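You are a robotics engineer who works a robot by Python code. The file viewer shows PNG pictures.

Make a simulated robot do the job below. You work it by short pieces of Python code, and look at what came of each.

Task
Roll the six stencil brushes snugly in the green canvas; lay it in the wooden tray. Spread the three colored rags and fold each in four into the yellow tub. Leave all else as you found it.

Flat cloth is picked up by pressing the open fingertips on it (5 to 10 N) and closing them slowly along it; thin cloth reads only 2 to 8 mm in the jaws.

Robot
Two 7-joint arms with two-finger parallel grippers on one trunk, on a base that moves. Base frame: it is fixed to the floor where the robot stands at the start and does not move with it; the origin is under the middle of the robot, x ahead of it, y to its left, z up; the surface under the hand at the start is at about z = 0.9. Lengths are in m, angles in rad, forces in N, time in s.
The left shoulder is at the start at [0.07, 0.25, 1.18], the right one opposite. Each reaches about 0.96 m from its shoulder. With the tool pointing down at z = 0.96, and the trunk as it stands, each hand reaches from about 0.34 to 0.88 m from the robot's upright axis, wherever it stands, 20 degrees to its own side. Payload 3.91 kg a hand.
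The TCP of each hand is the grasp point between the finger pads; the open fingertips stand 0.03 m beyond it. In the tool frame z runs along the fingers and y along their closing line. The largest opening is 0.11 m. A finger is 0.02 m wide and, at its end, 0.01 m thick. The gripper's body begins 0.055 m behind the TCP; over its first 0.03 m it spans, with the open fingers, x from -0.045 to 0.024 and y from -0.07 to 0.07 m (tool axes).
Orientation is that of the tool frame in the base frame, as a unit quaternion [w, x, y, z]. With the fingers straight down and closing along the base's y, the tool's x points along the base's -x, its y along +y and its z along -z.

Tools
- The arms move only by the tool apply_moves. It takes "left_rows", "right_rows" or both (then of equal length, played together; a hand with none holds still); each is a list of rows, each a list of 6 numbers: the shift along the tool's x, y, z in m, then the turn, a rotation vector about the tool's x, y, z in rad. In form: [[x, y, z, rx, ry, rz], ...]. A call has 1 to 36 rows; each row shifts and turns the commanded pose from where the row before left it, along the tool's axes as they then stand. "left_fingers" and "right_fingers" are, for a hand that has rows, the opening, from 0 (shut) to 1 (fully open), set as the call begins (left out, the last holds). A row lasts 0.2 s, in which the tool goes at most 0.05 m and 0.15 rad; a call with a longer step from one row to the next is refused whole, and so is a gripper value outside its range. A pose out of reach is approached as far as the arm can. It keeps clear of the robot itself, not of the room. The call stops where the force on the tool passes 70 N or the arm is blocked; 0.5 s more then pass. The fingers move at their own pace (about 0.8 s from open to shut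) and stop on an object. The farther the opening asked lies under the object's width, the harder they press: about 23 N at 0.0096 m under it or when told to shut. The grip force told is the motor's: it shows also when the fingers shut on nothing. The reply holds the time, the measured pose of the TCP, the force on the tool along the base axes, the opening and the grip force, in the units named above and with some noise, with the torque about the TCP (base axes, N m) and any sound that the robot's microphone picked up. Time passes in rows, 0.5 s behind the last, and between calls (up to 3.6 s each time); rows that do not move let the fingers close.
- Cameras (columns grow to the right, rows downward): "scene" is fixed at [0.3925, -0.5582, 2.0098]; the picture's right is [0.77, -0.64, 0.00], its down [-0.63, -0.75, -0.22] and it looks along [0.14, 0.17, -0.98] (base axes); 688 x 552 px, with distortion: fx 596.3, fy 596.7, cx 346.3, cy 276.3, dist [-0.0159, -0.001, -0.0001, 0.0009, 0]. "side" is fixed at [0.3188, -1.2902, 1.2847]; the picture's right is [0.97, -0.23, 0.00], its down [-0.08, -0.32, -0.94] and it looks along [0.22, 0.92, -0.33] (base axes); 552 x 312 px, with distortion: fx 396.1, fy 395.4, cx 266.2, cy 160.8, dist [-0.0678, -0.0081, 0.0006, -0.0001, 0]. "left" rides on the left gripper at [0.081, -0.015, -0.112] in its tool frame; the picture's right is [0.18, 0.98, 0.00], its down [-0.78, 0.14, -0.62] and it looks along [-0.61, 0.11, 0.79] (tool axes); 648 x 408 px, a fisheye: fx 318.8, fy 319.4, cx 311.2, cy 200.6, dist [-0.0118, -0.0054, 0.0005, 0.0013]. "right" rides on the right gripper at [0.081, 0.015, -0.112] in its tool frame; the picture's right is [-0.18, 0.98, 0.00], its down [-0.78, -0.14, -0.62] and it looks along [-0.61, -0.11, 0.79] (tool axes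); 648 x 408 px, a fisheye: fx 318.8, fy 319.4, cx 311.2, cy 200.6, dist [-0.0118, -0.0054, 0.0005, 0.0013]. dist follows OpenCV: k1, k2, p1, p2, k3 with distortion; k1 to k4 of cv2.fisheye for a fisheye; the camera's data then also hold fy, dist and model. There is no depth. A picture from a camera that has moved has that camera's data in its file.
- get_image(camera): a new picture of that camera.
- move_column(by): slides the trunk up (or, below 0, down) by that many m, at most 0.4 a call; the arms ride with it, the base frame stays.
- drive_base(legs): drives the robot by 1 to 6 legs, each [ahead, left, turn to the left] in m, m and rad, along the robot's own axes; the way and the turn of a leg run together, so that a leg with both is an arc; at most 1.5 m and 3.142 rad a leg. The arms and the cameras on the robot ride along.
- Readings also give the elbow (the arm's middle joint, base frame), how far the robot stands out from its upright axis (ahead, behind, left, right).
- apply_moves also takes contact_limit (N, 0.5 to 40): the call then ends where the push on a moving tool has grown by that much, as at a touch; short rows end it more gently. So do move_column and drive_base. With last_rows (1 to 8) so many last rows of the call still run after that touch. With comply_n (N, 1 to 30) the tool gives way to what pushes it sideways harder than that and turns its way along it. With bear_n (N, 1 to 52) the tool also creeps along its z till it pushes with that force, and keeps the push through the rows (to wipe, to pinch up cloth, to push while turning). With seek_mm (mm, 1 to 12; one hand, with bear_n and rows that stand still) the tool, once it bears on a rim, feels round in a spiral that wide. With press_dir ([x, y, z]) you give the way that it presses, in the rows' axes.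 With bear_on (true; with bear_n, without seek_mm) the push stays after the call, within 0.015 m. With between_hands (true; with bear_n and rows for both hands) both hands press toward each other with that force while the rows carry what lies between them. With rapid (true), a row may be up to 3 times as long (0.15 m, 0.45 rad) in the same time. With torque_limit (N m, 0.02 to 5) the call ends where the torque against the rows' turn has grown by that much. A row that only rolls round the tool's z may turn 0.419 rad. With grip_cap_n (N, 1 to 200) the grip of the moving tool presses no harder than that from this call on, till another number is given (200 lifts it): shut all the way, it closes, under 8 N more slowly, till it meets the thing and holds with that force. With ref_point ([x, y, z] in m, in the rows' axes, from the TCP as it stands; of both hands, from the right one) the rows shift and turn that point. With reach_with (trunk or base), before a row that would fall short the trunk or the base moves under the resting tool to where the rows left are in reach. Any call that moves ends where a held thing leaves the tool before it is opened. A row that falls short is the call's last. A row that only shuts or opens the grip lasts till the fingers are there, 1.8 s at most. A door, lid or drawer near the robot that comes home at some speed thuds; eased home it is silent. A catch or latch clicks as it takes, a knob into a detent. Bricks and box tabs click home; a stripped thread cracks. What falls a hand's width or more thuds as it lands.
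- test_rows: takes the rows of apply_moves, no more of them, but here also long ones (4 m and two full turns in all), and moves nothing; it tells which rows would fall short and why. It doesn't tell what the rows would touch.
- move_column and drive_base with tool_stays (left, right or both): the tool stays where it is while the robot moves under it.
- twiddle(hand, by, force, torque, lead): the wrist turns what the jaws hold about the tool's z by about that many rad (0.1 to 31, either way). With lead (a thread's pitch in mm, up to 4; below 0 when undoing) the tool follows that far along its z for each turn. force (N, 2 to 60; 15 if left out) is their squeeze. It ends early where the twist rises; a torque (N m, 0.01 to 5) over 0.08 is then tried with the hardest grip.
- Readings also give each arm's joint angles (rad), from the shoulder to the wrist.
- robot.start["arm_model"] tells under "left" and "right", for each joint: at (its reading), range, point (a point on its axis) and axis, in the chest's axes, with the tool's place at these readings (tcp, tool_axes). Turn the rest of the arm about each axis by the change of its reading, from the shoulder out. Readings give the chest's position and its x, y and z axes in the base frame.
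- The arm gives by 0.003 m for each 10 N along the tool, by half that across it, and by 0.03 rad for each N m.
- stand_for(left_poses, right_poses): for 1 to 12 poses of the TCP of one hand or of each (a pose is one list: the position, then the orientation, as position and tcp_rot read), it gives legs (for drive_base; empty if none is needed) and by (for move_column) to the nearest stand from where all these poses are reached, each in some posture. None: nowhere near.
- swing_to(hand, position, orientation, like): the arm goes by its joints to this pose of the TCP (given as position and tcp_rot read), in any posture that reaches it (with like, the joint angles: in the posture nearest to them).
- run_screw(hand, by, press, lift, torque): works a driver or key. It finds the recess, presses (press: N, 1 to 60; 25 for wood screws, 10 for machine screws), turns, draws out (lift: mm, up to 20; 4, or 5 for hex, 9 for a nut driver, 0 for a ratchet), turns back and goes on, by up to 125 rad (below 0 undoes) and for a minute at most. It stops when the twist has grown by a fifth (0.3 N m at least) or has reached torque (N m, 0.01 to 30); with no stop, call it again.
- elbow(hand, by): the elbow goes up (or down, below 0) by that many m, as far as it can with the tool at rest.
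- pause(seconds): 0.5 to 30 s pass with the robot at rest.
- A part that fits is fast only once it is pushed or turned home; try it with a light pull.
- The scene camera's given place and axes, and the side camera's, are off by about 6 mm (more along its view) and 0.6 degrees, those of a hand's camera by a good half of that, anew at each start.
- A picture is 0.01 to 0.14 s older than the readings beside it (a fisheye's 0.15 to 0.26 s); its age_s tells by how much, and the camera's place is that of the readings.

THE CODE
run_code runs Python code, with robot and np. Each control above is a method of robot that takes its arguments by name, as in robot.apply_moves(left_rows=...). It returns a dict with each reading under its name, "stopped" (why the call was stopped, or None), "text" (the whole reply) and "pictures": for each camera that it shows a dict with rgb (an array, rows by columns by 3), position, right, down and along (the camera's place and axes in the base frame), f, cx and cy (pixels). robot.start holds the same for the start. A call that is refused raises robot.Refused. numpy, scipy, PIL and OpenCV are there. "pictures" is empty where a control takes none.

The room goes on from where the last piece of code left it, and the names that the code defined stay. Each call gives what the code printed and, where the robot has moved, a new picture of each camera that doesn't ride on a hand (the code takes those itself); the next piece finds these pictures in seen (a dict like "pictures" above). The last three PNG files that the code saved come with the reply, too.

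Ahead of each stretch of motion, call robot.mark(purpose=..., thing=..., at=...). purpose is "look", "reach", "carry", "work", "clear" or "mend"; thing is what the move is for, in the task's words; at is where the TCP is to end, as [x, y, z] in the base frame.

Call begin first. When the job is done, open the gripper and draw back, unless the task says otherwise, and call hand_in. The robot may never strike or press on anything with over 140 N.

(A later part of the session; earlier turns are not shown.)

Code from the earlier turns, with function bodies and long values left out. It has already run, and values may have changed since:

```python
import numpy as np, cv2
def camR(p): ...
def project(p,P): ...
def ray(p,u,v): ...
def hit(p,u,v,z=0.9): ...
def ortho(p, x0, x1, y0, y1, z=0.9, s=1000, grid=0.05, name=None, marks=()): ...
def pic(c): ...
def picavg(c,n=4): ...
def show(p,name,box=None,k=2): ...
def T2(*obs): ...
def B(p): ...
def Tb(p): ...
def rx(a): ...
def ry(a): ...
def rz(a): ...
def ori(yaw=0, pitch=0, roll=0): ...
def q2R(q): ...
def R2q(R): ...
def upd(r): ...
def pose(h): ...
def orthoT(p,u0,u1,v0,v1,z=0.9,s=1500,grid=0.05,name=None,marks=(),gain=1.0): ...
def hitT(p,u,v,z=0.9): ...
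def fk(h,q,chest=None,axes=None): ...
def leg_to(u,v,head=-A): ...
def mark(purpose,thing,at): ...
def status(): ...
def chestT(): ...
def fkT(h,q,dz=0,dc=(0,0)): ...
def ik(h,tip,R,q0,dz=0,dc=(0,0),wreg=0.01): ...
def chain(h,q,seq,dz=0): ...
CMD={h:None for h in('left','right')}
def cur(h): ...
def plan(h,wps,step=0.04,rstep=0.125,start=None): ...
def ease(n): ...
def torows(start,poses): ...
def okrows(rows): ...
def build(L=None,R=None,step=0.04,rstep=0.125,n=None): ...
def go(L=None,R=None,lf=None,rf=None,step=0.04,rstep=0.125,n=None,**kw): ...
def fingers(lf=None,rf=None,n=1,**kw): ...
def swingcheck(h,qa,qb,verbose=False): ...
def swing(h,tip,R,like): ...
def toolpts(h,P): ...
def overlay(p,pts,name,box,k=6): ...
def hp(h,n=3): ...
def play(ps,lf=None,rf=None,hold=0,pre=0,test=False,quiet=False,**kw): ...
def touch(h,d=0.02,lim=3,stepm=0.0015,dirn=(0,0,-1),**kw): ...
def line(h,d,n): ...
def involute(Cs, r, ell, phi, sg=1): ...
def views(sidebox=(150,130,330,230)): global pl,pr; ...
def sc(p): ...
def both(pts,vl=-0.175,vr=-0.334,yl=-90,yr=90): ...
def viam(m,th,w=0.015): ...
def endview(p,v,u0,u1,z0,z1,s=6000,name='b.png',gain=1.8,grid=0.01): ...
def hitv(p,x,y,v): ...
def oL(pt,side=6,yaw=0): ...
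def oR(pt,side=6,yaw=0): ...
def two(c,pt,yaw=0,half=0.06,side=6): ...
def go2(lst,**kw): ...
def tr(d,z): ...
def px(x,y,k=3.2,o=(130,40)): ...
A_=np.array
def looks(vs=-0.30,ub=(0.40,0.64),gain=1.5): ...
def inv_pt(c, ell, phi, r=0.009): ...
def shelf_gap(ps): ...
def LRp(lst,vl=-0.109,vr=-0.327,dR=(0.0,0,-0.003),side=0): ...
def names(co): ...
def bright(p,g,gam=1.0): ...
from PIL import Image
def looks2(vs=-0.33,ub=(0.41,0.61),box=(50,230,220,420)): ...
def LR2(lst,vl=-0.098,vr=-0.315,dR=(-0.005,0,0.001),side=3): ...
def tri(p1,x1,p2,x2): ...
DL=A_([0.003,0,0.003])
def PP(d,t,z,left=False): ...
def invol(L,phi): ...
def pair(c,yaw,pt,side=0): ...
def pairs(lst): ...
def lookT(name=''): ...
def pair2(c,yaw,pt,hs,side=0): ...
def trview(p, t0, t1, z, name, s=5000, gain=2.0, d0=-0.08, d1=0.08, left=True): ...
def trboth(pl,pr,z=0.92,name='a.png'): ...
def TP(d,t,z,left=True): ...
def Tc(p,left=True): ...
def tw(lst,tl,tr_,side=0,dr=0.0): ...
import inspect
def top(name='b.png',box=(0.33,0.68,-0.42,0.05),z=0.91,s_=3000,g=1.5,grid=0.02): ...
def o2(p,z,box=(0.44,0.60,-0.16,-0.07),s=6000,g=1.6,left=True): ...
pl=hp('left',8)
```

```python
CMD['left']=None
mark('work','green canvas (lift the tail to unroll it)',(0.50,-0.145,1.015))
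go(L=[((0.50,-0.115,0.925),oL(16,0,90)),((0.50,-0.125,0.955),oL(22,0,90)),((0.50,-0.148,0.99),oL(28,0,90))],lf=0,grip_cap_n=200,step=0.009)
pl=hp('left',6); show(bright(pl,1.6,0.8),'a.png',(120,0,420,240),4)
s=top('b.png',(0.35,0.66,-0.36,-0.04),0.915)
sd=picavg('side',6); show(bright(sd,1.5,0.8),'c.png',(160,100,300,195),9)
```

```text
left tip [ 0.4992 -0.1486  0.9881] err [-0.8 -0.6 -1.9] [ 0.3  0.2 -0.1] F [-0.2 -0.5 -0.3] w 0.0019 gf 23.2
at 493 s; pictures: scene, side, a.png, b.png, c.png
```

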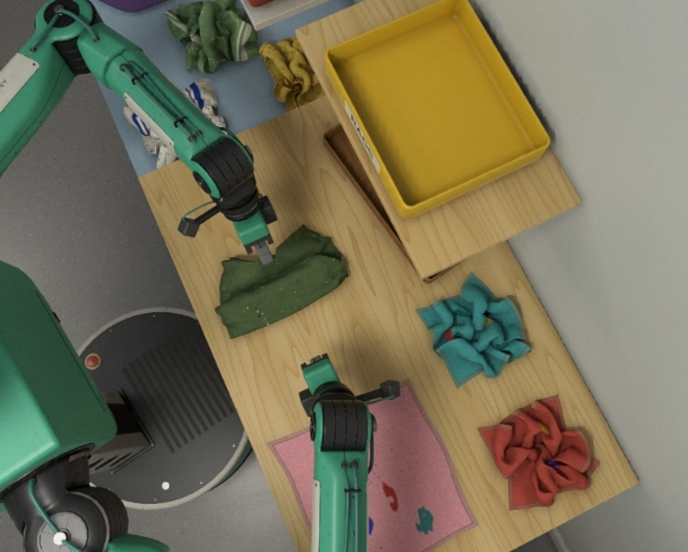

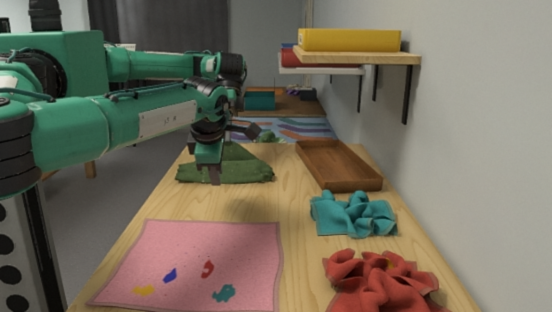

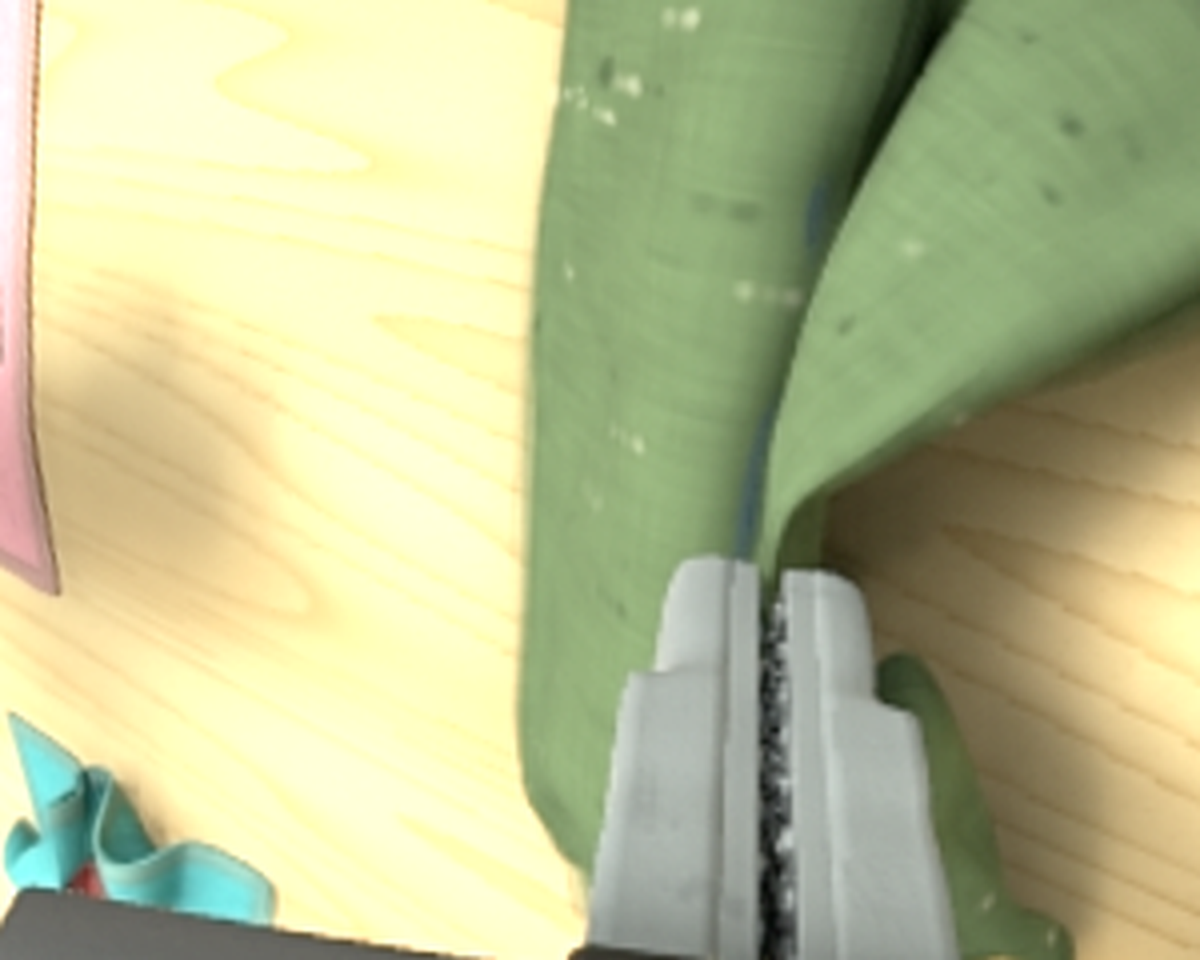

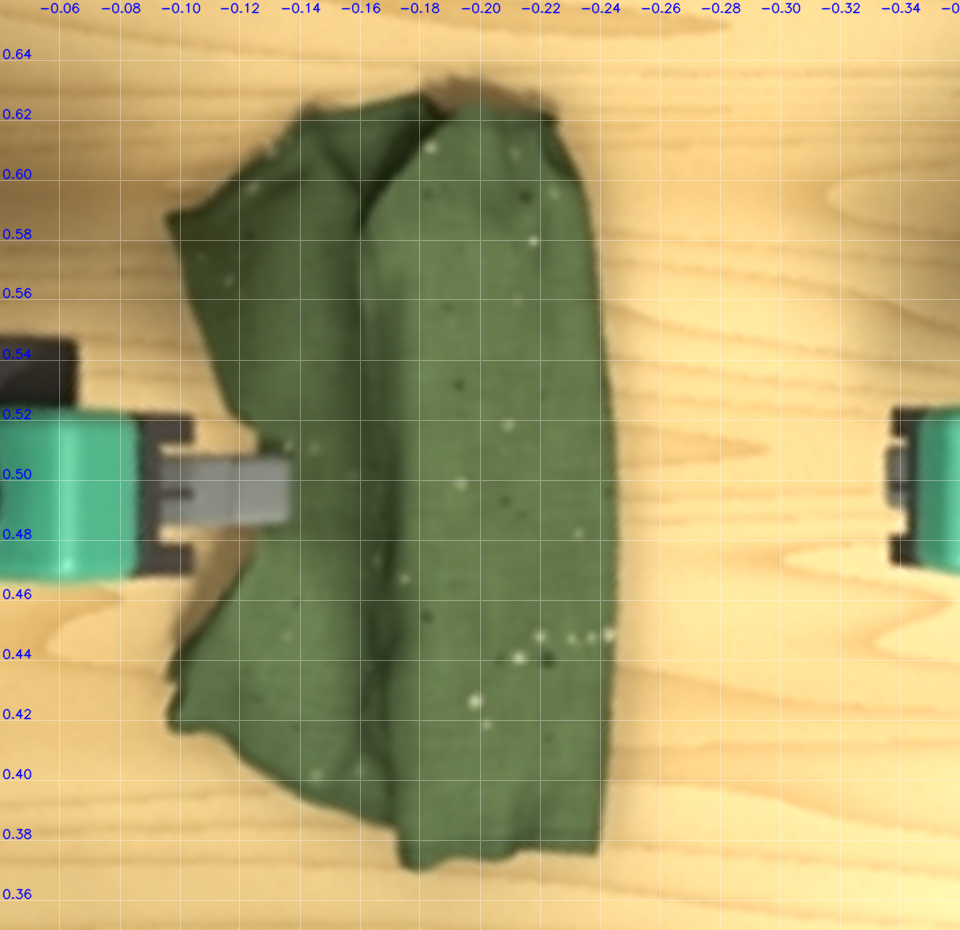

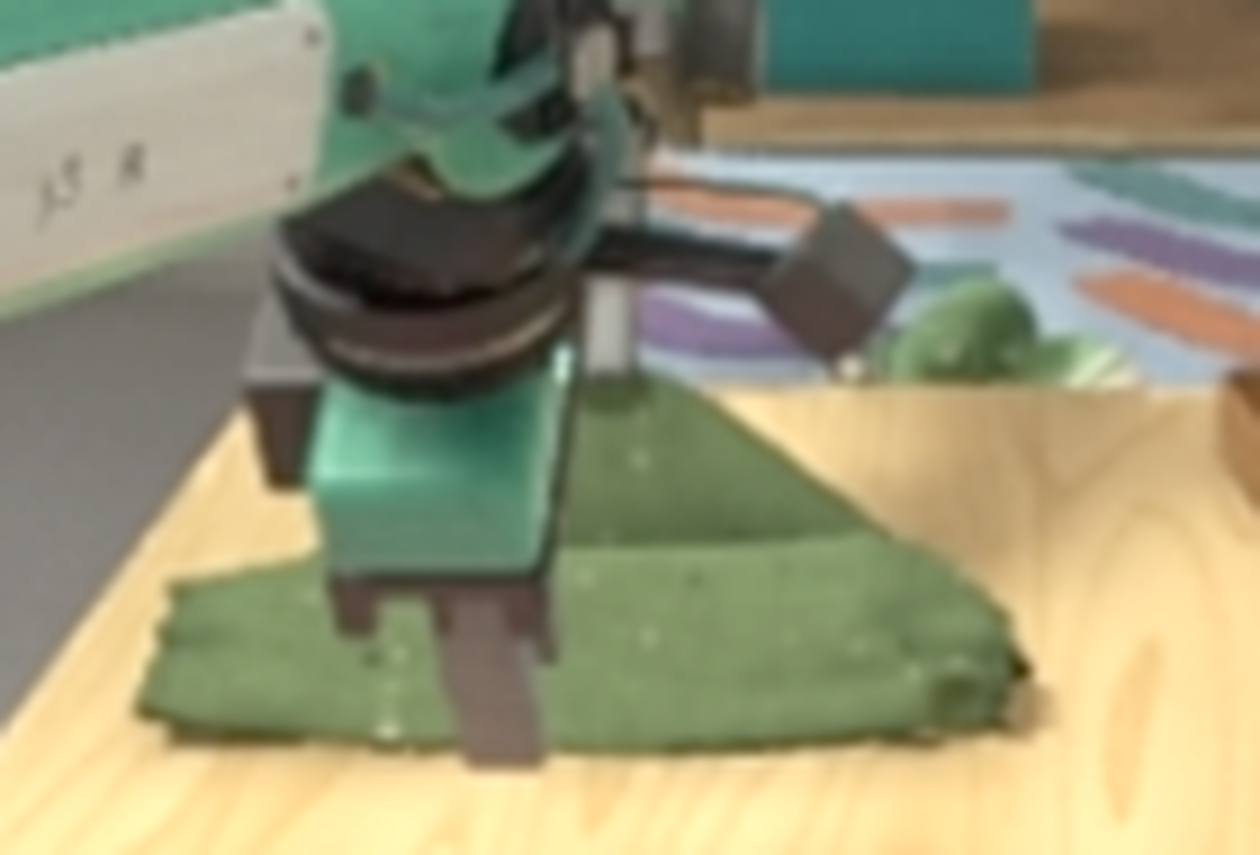

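```python
mark('work','green canvas roll (back the heap with the fingertips)',(0.492,-0.269,0.931))
go(R=[((0.492,-0.30,0.935),oR(-36,0,90)),((0.49,-0.265,0.912),oR(-42,0,90)),((0.49,-0.252,0.910),oR(-42,0,90))],rf=0.001,step=0.02)
pr=hp('right',6); show(bright(pr,1.4,0.8),'a.png',(120,0,480,260),4)
pl=hp('left',6); show(bright(pl,1.5,0.8),'c.png',(100,0,420,240),4)
s=top('b.png',(0.35,0.66,-0.36,-0.04),0.915)
```

```text
right tip [ 0.4893 -0.2511  0.9099] err [-0.7  0.9 -0.1] [0.  0.2 0.2] F [ 0.9 -0.3  0.6] w 0.0 gf 17.3
at 497 s; pictures: scene, side, a.png, c.png, b.png
```

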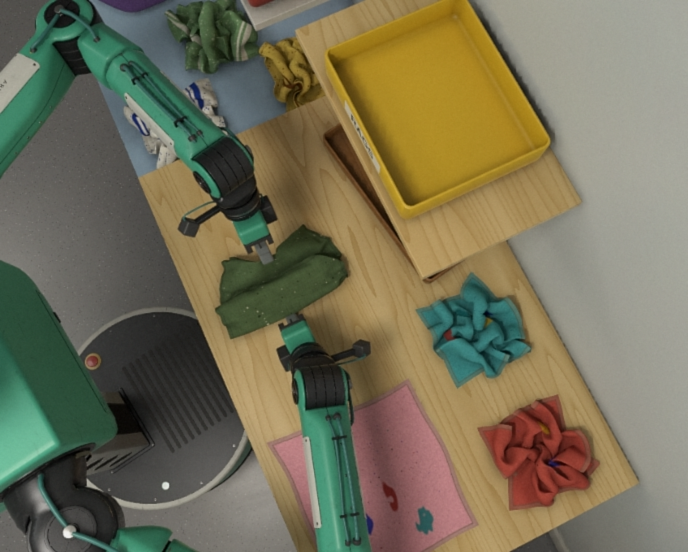

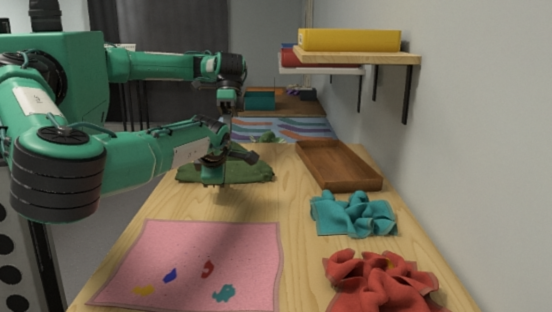

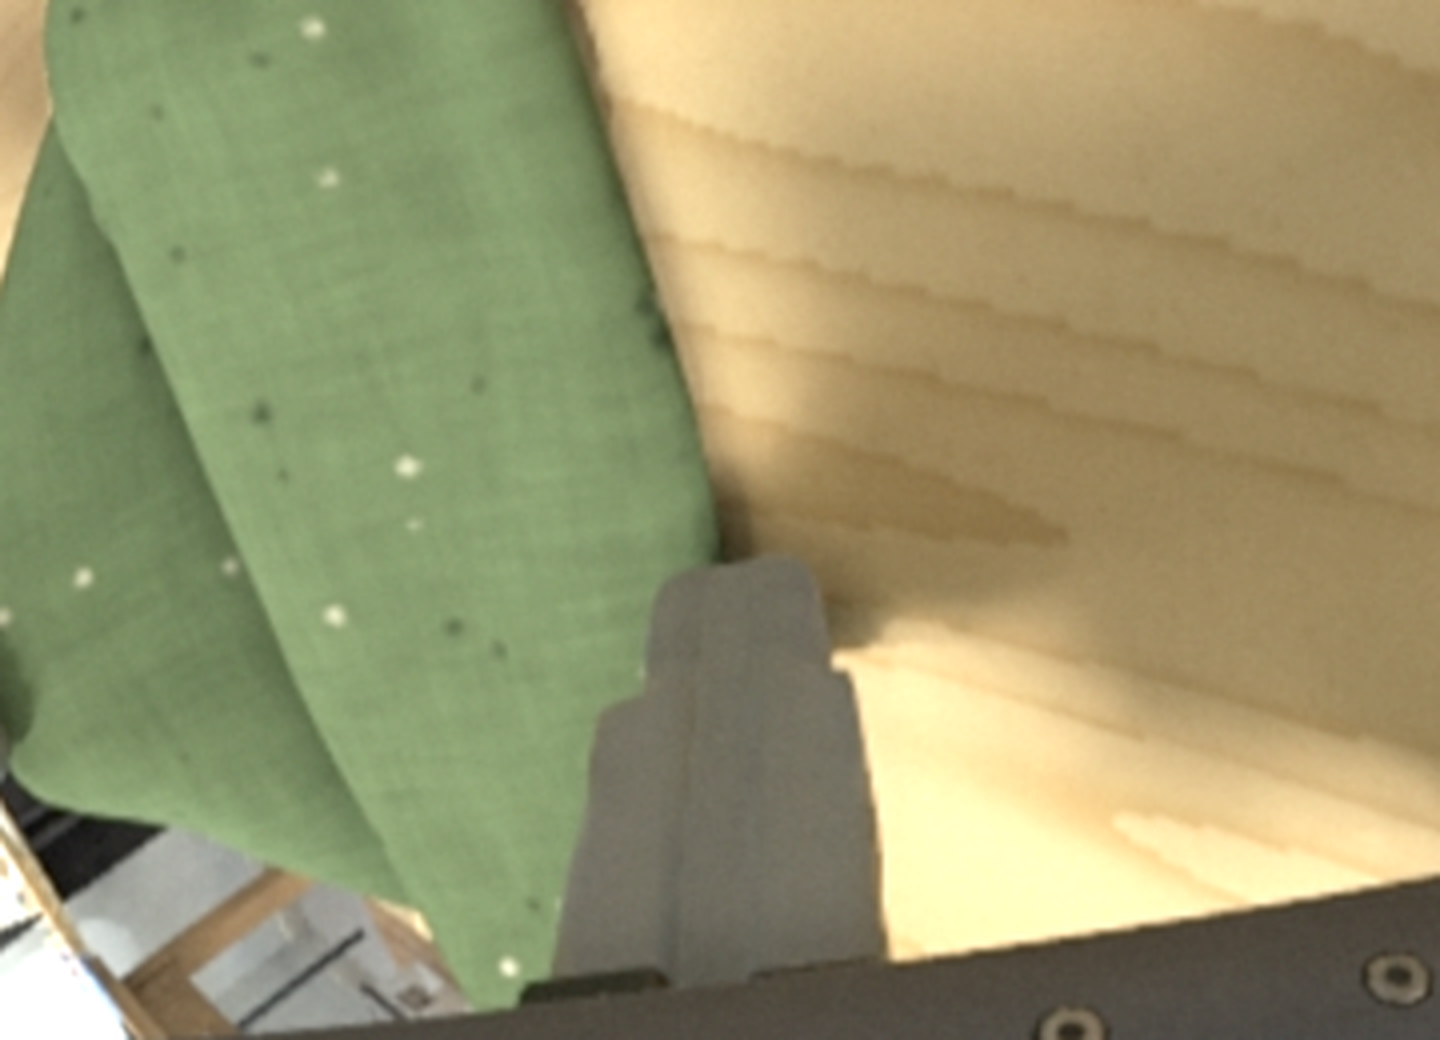

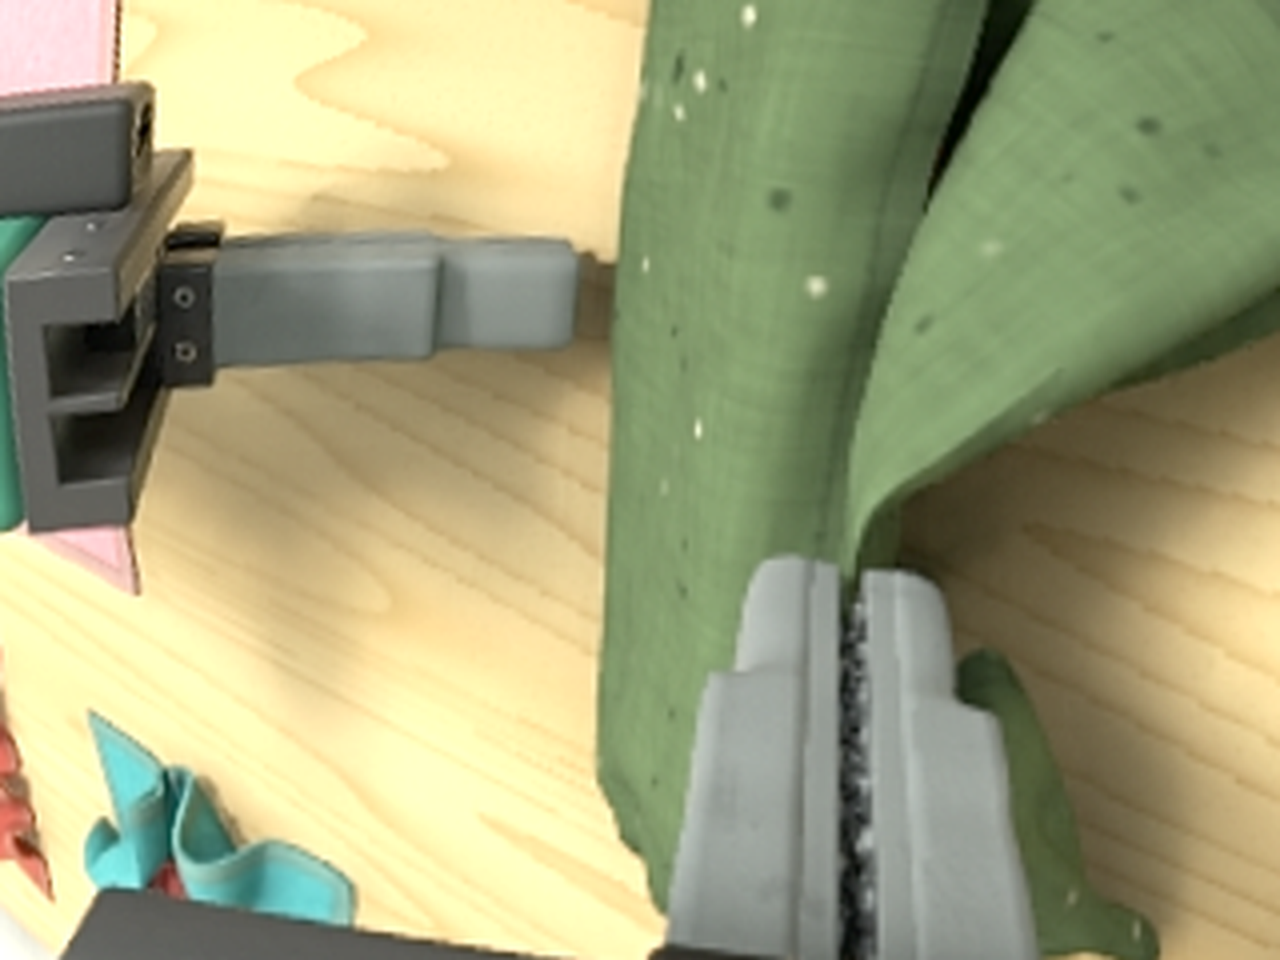

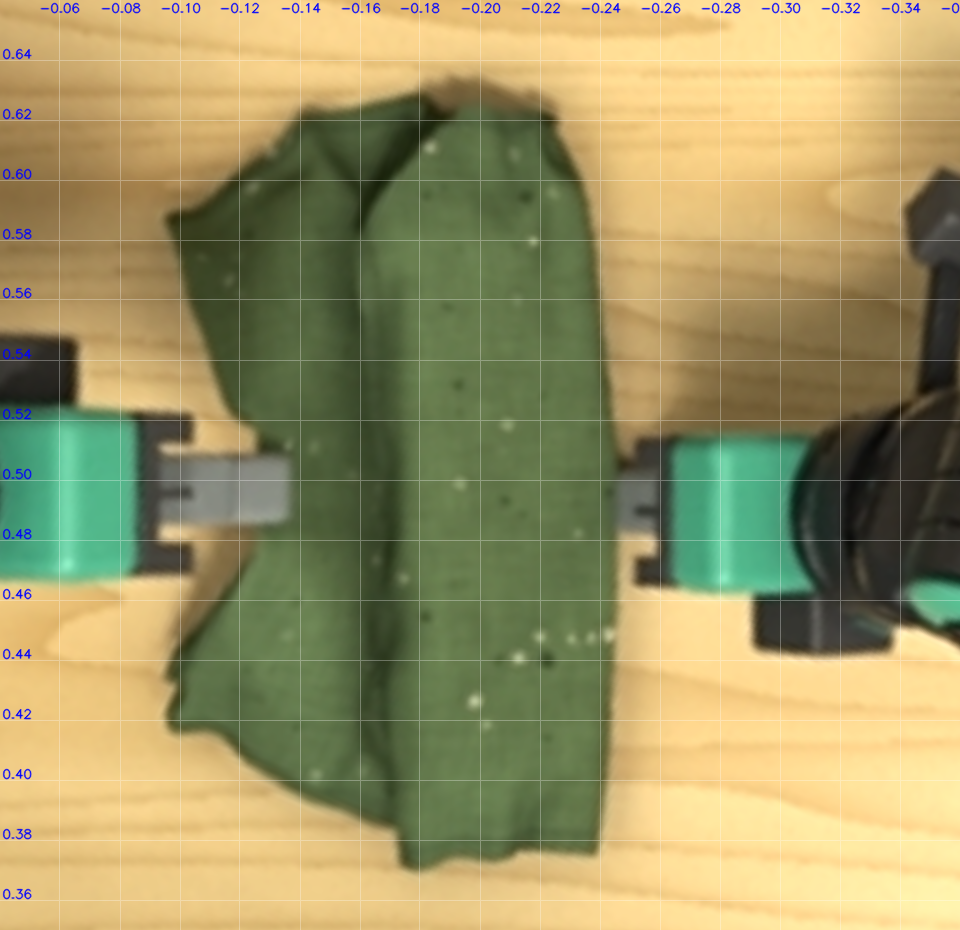

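```python
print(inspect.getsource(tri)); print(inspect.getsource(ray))
def rayT(p,px,left=True):
    o,d=Tb(p['position']),None
    d=ray(p,A_(px,float)); d=Tb(np.ravel(d[1] if isinstance(d,tuple) else d))
    return o+(0 if left else DL),d/np.linalg.norm(d)
def meet(rs):
    M=np.zeros((3,3));b=np.zeros(3)
    for o,d in rs: Pm=np.eye(3)-np.outer(d,d);M+=Pm;b+=Pm@o
    X=np.linalg.solve(M,b);return X,[round(float(np.linalg.norm(np.cross(X-o,d))),4) for o,d in rs]
def sray(u,v,z):
    o=Tb(sc(s)['position']);d=A_([u,v,z])-o;return o,d/np.linalg.norm(d)
for nm,(su,sv),lp,rp in [('D4',(0.467,-0.175),(815,287),None),('D1',(0.499,-0.1935),(697,430),(335,615)),('D2',(0.519,-0.209),(665,487),(407,467)),('D3',(0.483,-0.232),(645,263),None),('dk',(0.455,-0.182),(780,200),None)]:
    L_=rayT(pl,(100+lp[0]/4-.5,lp[1]/4-.5))
    print(nm,'L+S',*meet([L_,sray(su,sv,0.915)]))
    if rp: print('   L+R',*meet([L_,rayT(pr,(120+rp[0]/4-.5,rp[1]/4-.5),False)]))
```

```text
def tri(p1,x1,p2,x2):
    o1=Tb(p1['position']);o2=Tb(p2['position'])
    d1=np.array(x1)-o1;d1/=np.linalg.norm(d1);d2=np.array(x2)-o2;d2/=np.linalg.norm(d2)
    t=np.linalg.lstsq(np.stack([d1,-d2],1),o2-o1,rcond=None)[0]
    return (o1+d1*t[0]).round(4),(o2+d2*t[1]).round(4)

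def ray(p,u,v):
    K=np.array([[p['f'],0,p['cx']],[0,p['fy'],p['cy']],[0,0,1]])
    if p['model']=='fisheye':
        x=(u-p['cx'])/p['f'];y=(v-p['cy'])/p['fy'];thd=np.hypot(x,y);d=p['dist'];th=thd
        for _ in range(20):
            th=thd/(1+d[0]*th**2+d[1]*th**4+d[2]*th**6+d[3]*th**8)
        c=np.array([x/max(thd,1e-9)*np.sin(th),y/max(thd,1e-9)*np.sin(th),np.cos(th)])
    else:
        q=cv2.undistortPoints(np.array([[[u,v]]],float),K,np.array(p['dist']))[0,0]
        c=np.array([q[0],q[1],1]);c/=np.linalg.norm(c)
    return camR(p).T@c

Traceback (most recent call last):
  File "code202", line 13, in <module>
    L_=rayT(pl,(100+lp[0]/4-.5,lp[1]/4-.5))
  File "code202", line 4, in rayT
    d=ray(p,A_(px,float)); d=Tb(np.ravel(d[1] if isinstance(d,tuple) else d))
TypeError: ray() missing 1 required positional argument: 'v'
at 497 s; pictures: none, as the robot has not moved
```

```python
def rayT(p,px,left=True):
    d=Tb(ray(p,*px)); return Tb(p['position'])+(0 if left else DL),d/np.linalg.norm(d)
for nm,(su,sv),lp,rp in [('D4',(0.467,-0.175),(815,287),None),('D1',(0.499,-0.1935),(697,430),(335,615)),('D2',(0.519,-0.209),(665,487),(407,467)),('D3',(0.483,-0.232),(645,263),None),('dk',(0.455,-0.182),(780,200),None)]:
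    L_=rayT(pl,(100+lp[0]/4-.5,lp[1]/4-.5))
    X,e=meet([L_,sray(su,sv,0.915)]);print(nm,'L+S',X.round(4),e)
    if rp: X,e=meet([L_,rayT(pr,(120+rp[0]/4-.5,rp[1]/4-.5),False)]);print('   L+R',X.round(4),e)
```

```text
D4 L+S [ 0.4685 -0.1822  0.9444] [0.0003, 0.0003]
D1 L+S [ 0.4994 -0.2     0.9434] [0.0001, 0.0001]
   L+R [ 0.4997 -0.1993  0.9442] [0.0006, 0.0006]
D2 L+S [ 0.5188 -0.2126  0.931 ] [0.0002, 0.0002]
   L+R [ 0.5187 -0.2118  0.932 ] [0.0006, 0.0006]
D3 L+S [ 0.4821 -0.2327  0.9165] [0.001, 0.001]
dk L+S [ 0.4564 -0.1897  0.9462] [0.0003, 0.0003]
at 497 s; pictures: none, as the robot has not moved
```

```python
pl=hp('left',6); show(bright(pl,1.4,0.8),'a.png',(200,0,648,300),3.3)
s=picavg('scene',12); show(bright(s,1.6,0.8),'b.png',(200,205,370,355),8)
```

```text
at 499 s; pictures: a.png, b.png
```

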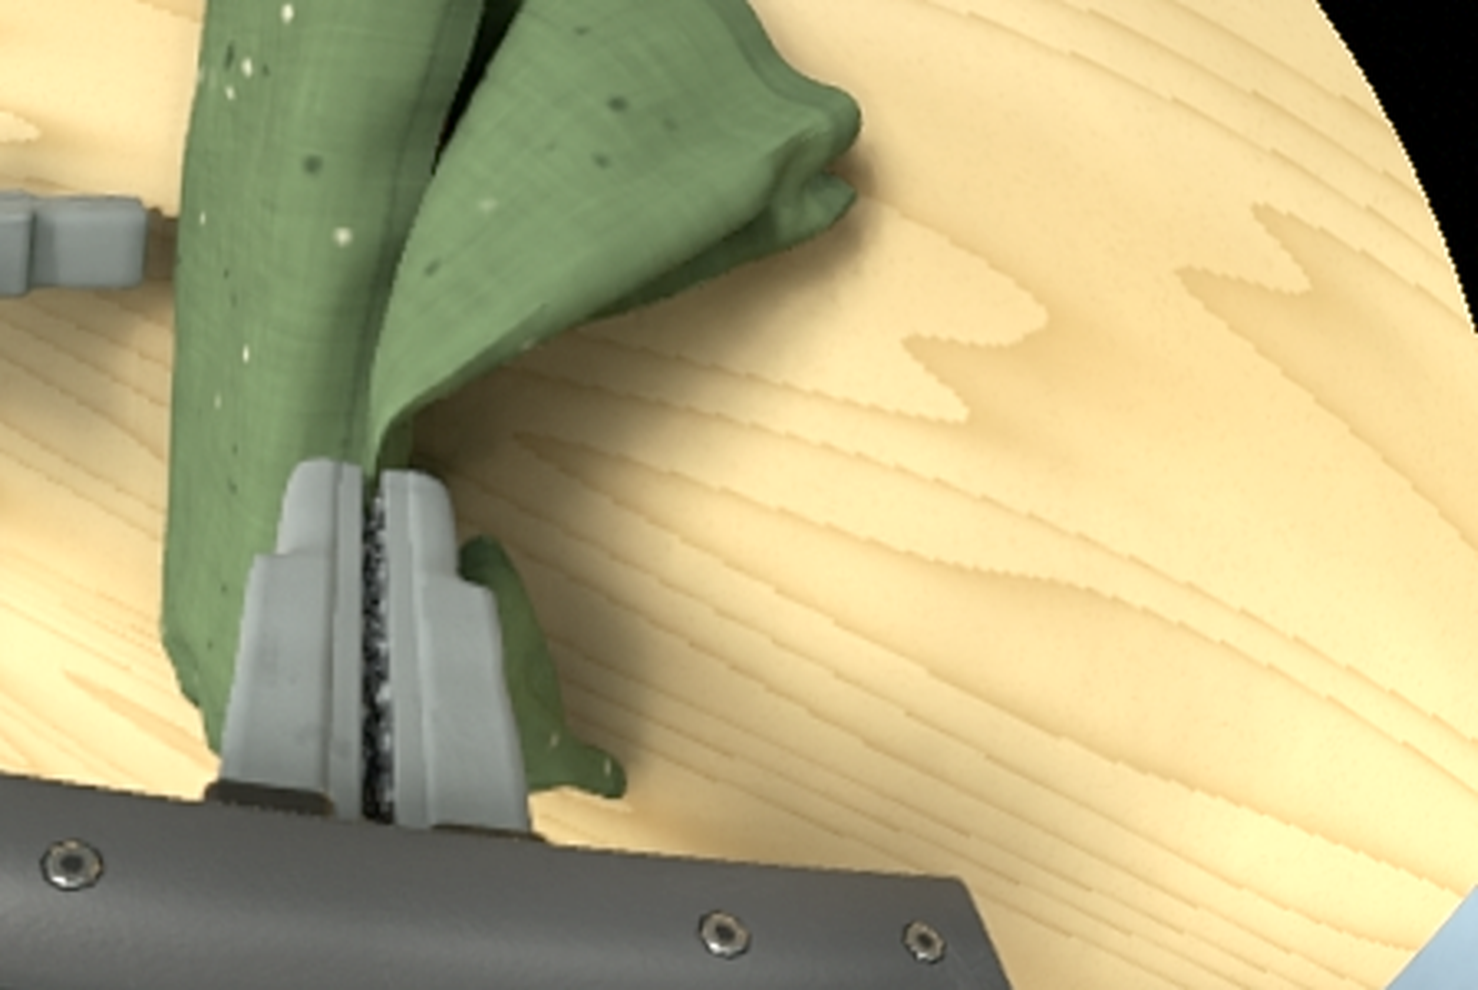

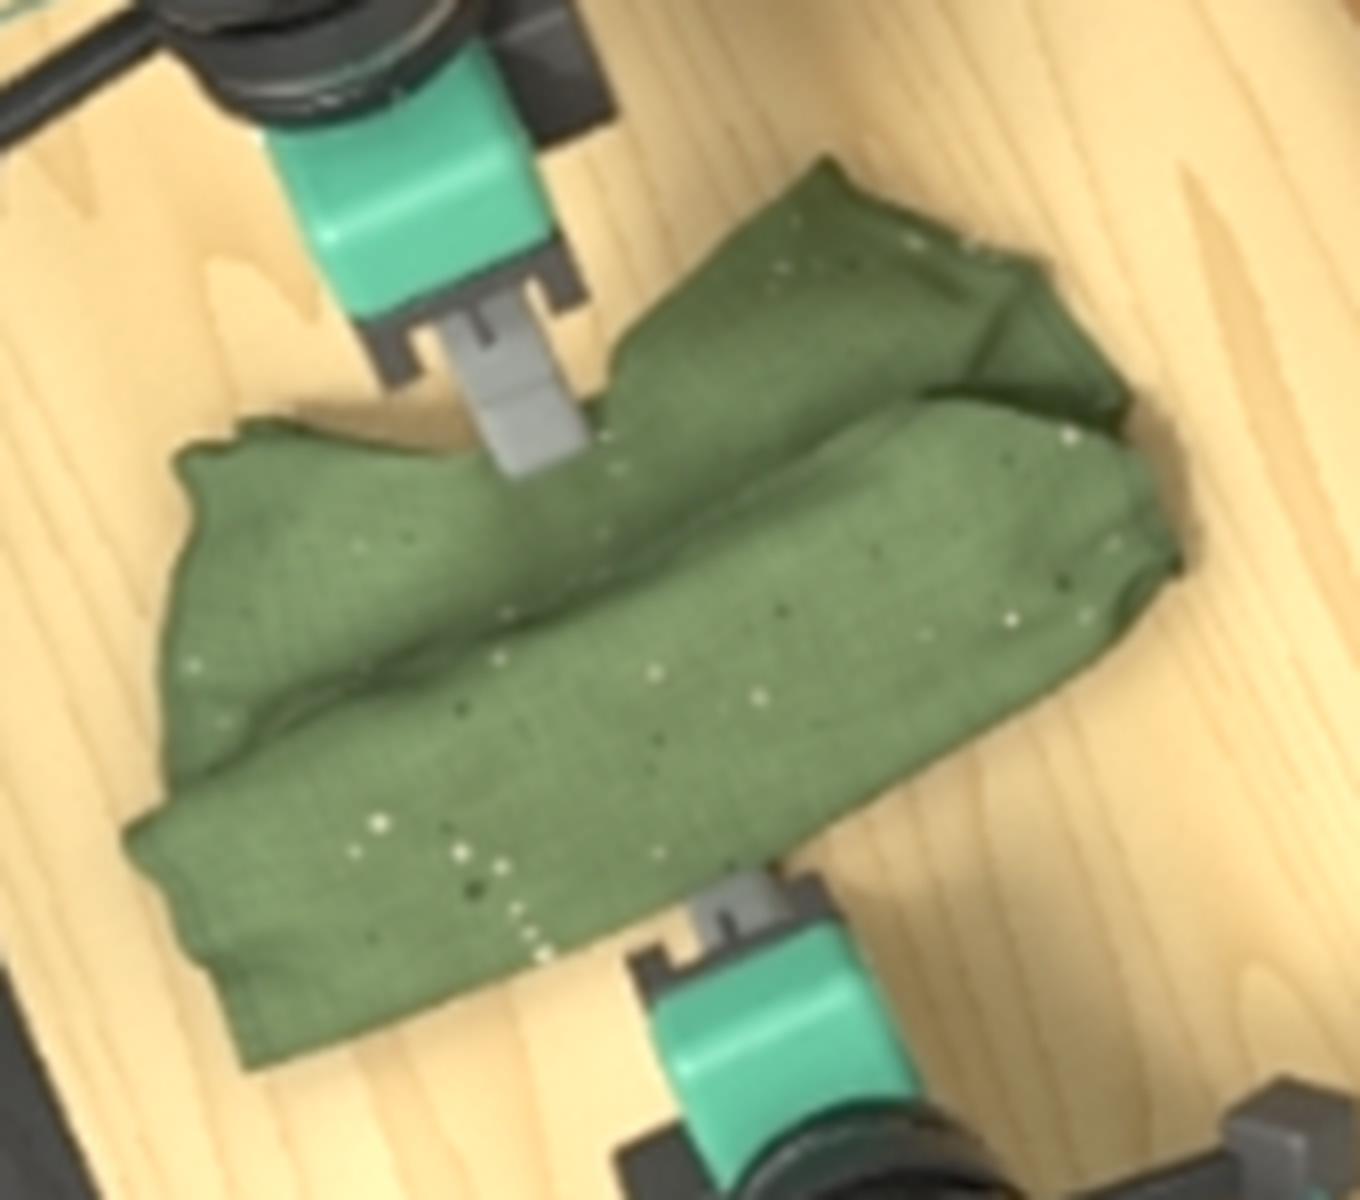

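```python
CMD['left']=CMD['right']=None
mark('work','green canvas (lay the tail flat)',(0.50,-0.112,0.94))
go(L=[((0.50,-0.122,0.975),oL(14,0,90)),((0.50,-0.098,0.952),oL(-4,0,90)),((0.50,-0.082,0.936),oL(-20,0,90)),((0.50,-0.090,0.922),oL(-26,0,90)),((0.50,-0.100,0.912),oL(-26,0,90))],step=0.008,rstep=0.09)
s=top('b.png',(0.35,0.66,-0.32,0.0),0.915)
pl=hp('left',6); show(bright(pl,1.4,0.8),'a.png',(150,0,600,300),3.3)
```

```text
left tip [ 0.5004 -0.1002  0.9115] err [ 0.4 -0.2 -0.5] [-0.4 -0.2  0.2] F [-0.3  0.  -0.3] w 0.0019 gf 22.8
at 502 s; pictures: scene, side, b.png, a.png
```

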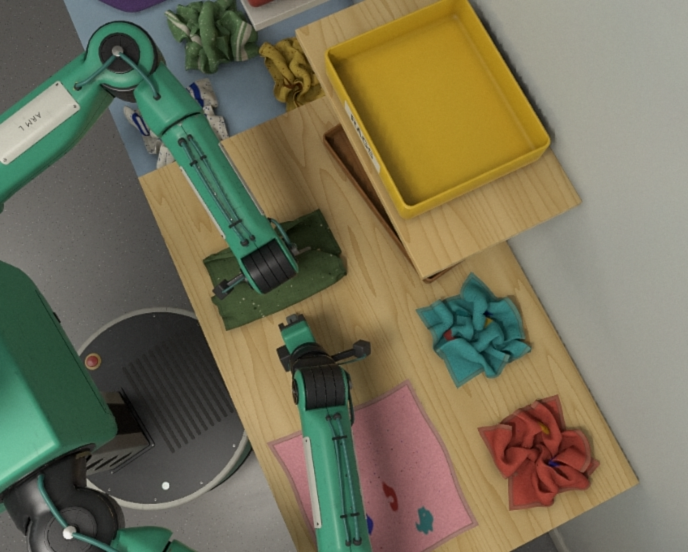

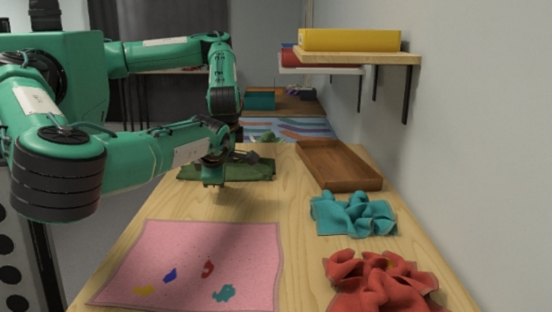

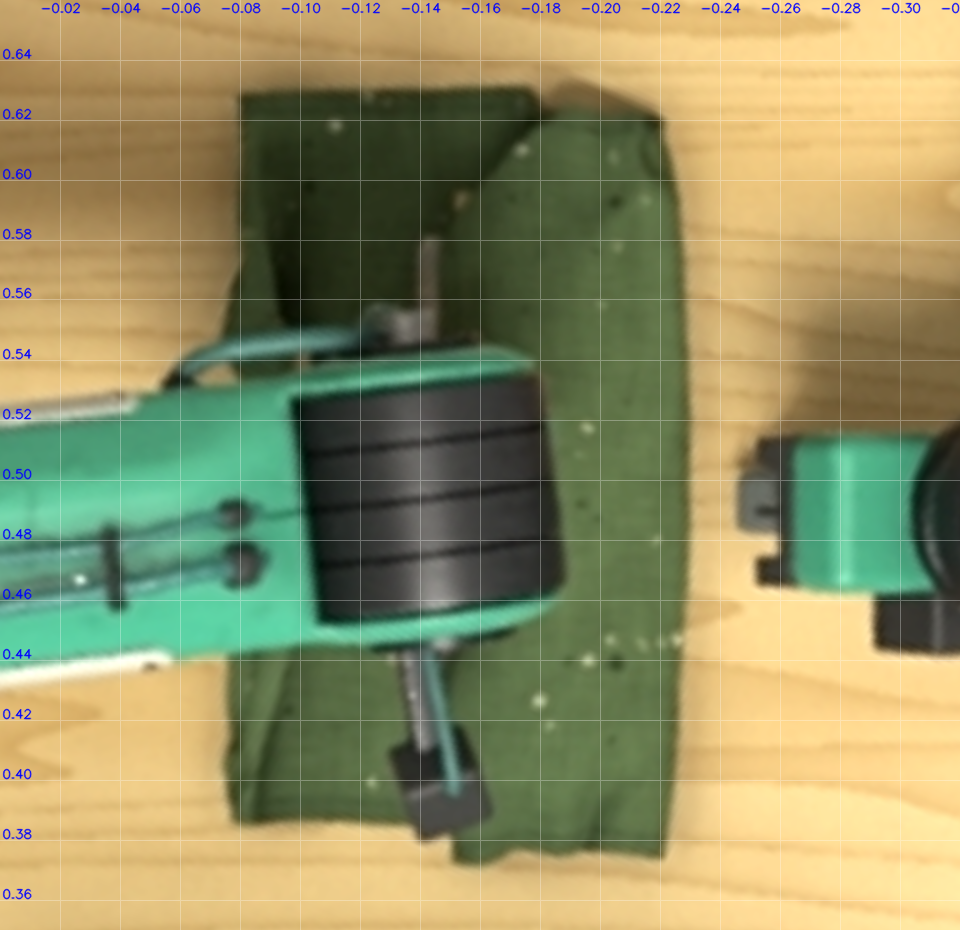

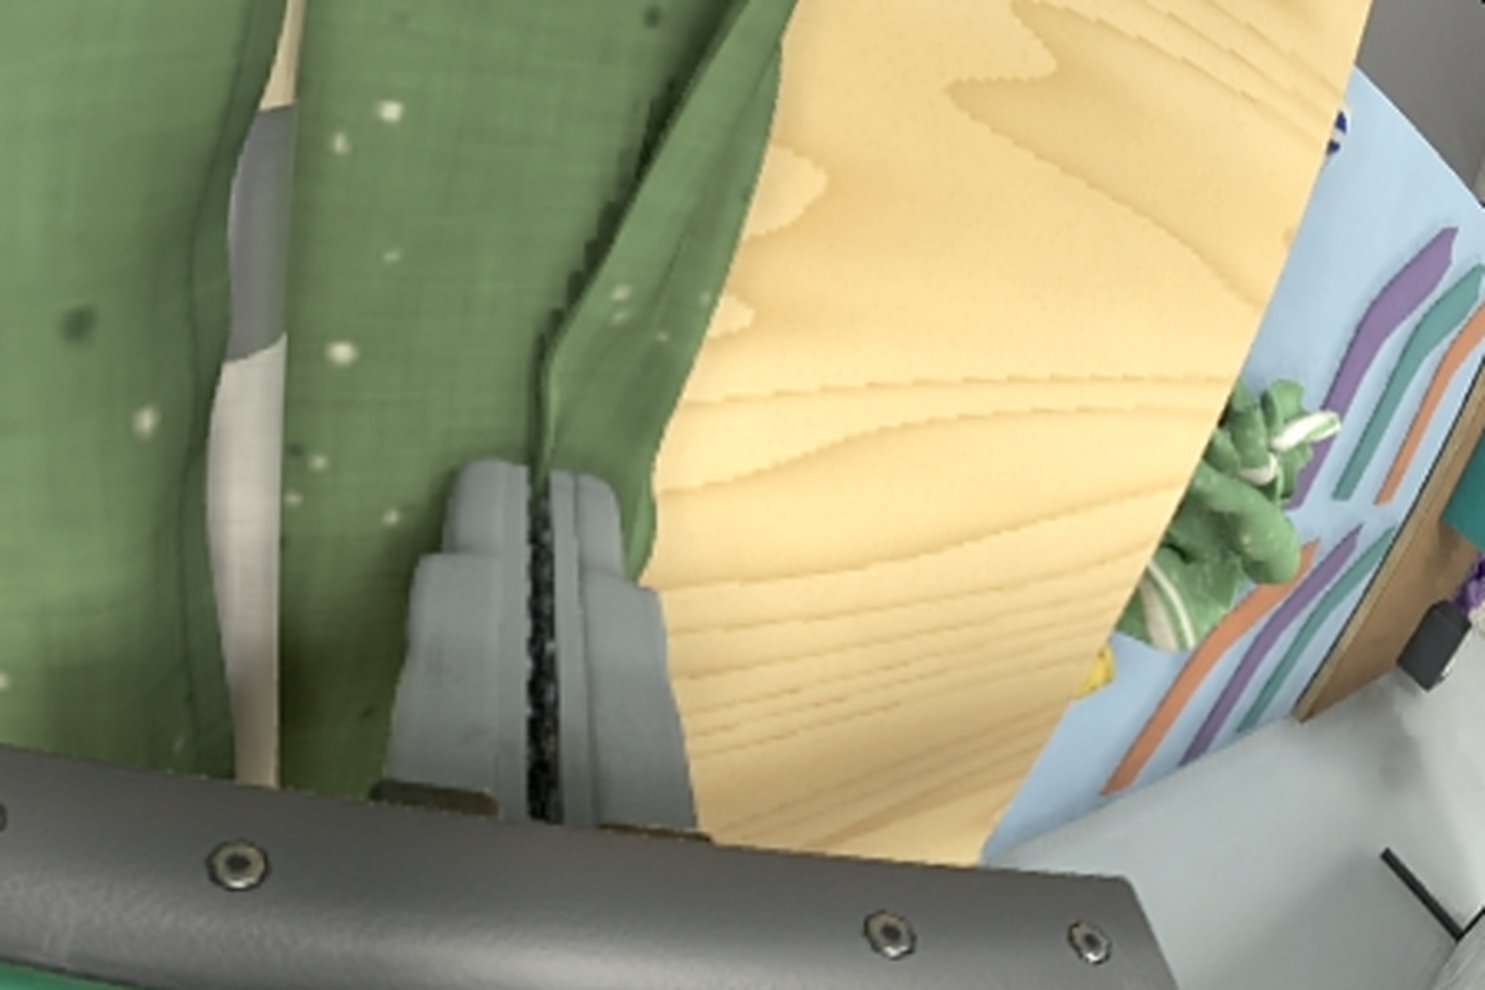

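```python
mark('clear','green canvas (tail)',(0.50,-0.05,0.95))
go(L=[((0.50,-0.092,0.911),oL(-18,0,90)),((0.50,-0.066,0.911),oL(-4,0,90)),((0.50,-0.05,0.922),oL(4,0,90))],lf=0.016,step=0.012,pre=1)
mark('reach','green canvas (tail corners)',(0.405,-0.07,0.975))
go(L=[((0.47,-0.05,0.945),oL(6,0,90)),((0.42,-0.06,0.95),oL(6,0,90)),((0.405,-0.07,0.945),oL(6,0,90))],
   R=[((0.50,-0.275,0.935),oR(-40,0,90)),((0.56,-0.24,0.975),oR(-26,0,90)),((0.60,-0.14,0.975),oR(-6,0,90)),((0.60,-0.07,0.945),oR(6,0,90))],lf=0.034,rf=0.034,step=0.035)
def ends(v0,v1,z=0.905,name='a.png',g=(1.5,1.6),s_=4500,uL=(0.34,0.48),uR=(0.53,0.67)):
    pl=hp('left',6);pr=hp('right',6)
    def o3(p,box,g,left):
        q=dict(p)
        if not left: q['position']=p['position']+B(DL)
        orthoT(bright(q,g,0.8),*box,z,s_,0.01,name); return np.array(Image.open(name))
    a=o3(pr,(*uR,v0,v1),g[1],False);b=o3(pl,(*uL,v0,v1),g[0],True)
    Image.fromarray(np.hstack([b,a[:b.shape[0]]]) if a.shape[0]>=b.shape[0] else np.hstack([b[:a.shape[0]],a])).save(name); return pl,pr
pl,pr=ends(-0.18,-0.02)
s=top('b.png',(0.35,0.66,-0.32,0.0),0.915)
Image.fromarray(cv2.resize(np.hstack([bright(pl,1.4,0.75)['rgb'][0:240,130:410],bright(pr,1.4,0.75)['rgb'][0:240,230:510]]),None,fx=2.7,fy=2.7,interpolation=cv2.INTER_CUBIC)).save('c.png')
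```

```text
left tip [ 0.5004 -0.0491  0.9224] err [0.4 0.9 0.4] [ 0.2 -0.  -0.2] F [-0.2 -0.4  0.1] w 0.0158 gf 0.1
left tip [ 0.4047 -0.0705  0.9452] err [-0.3 -0.5  0.2] [0.1 0.3 0.2] F [-0.2 -0.1  0.3] w 0.0339 gf 0.1
right tip [ 0.6006 -0.0697  0.9459] err [0.6 0.3 0.9] [ 0.2  0.1 -0.2] F [-0.4 -0.   0.3] w 0.0339 gf 0.1
at 508 s; pictures: scene, side, a.png, b.png, c.png
```

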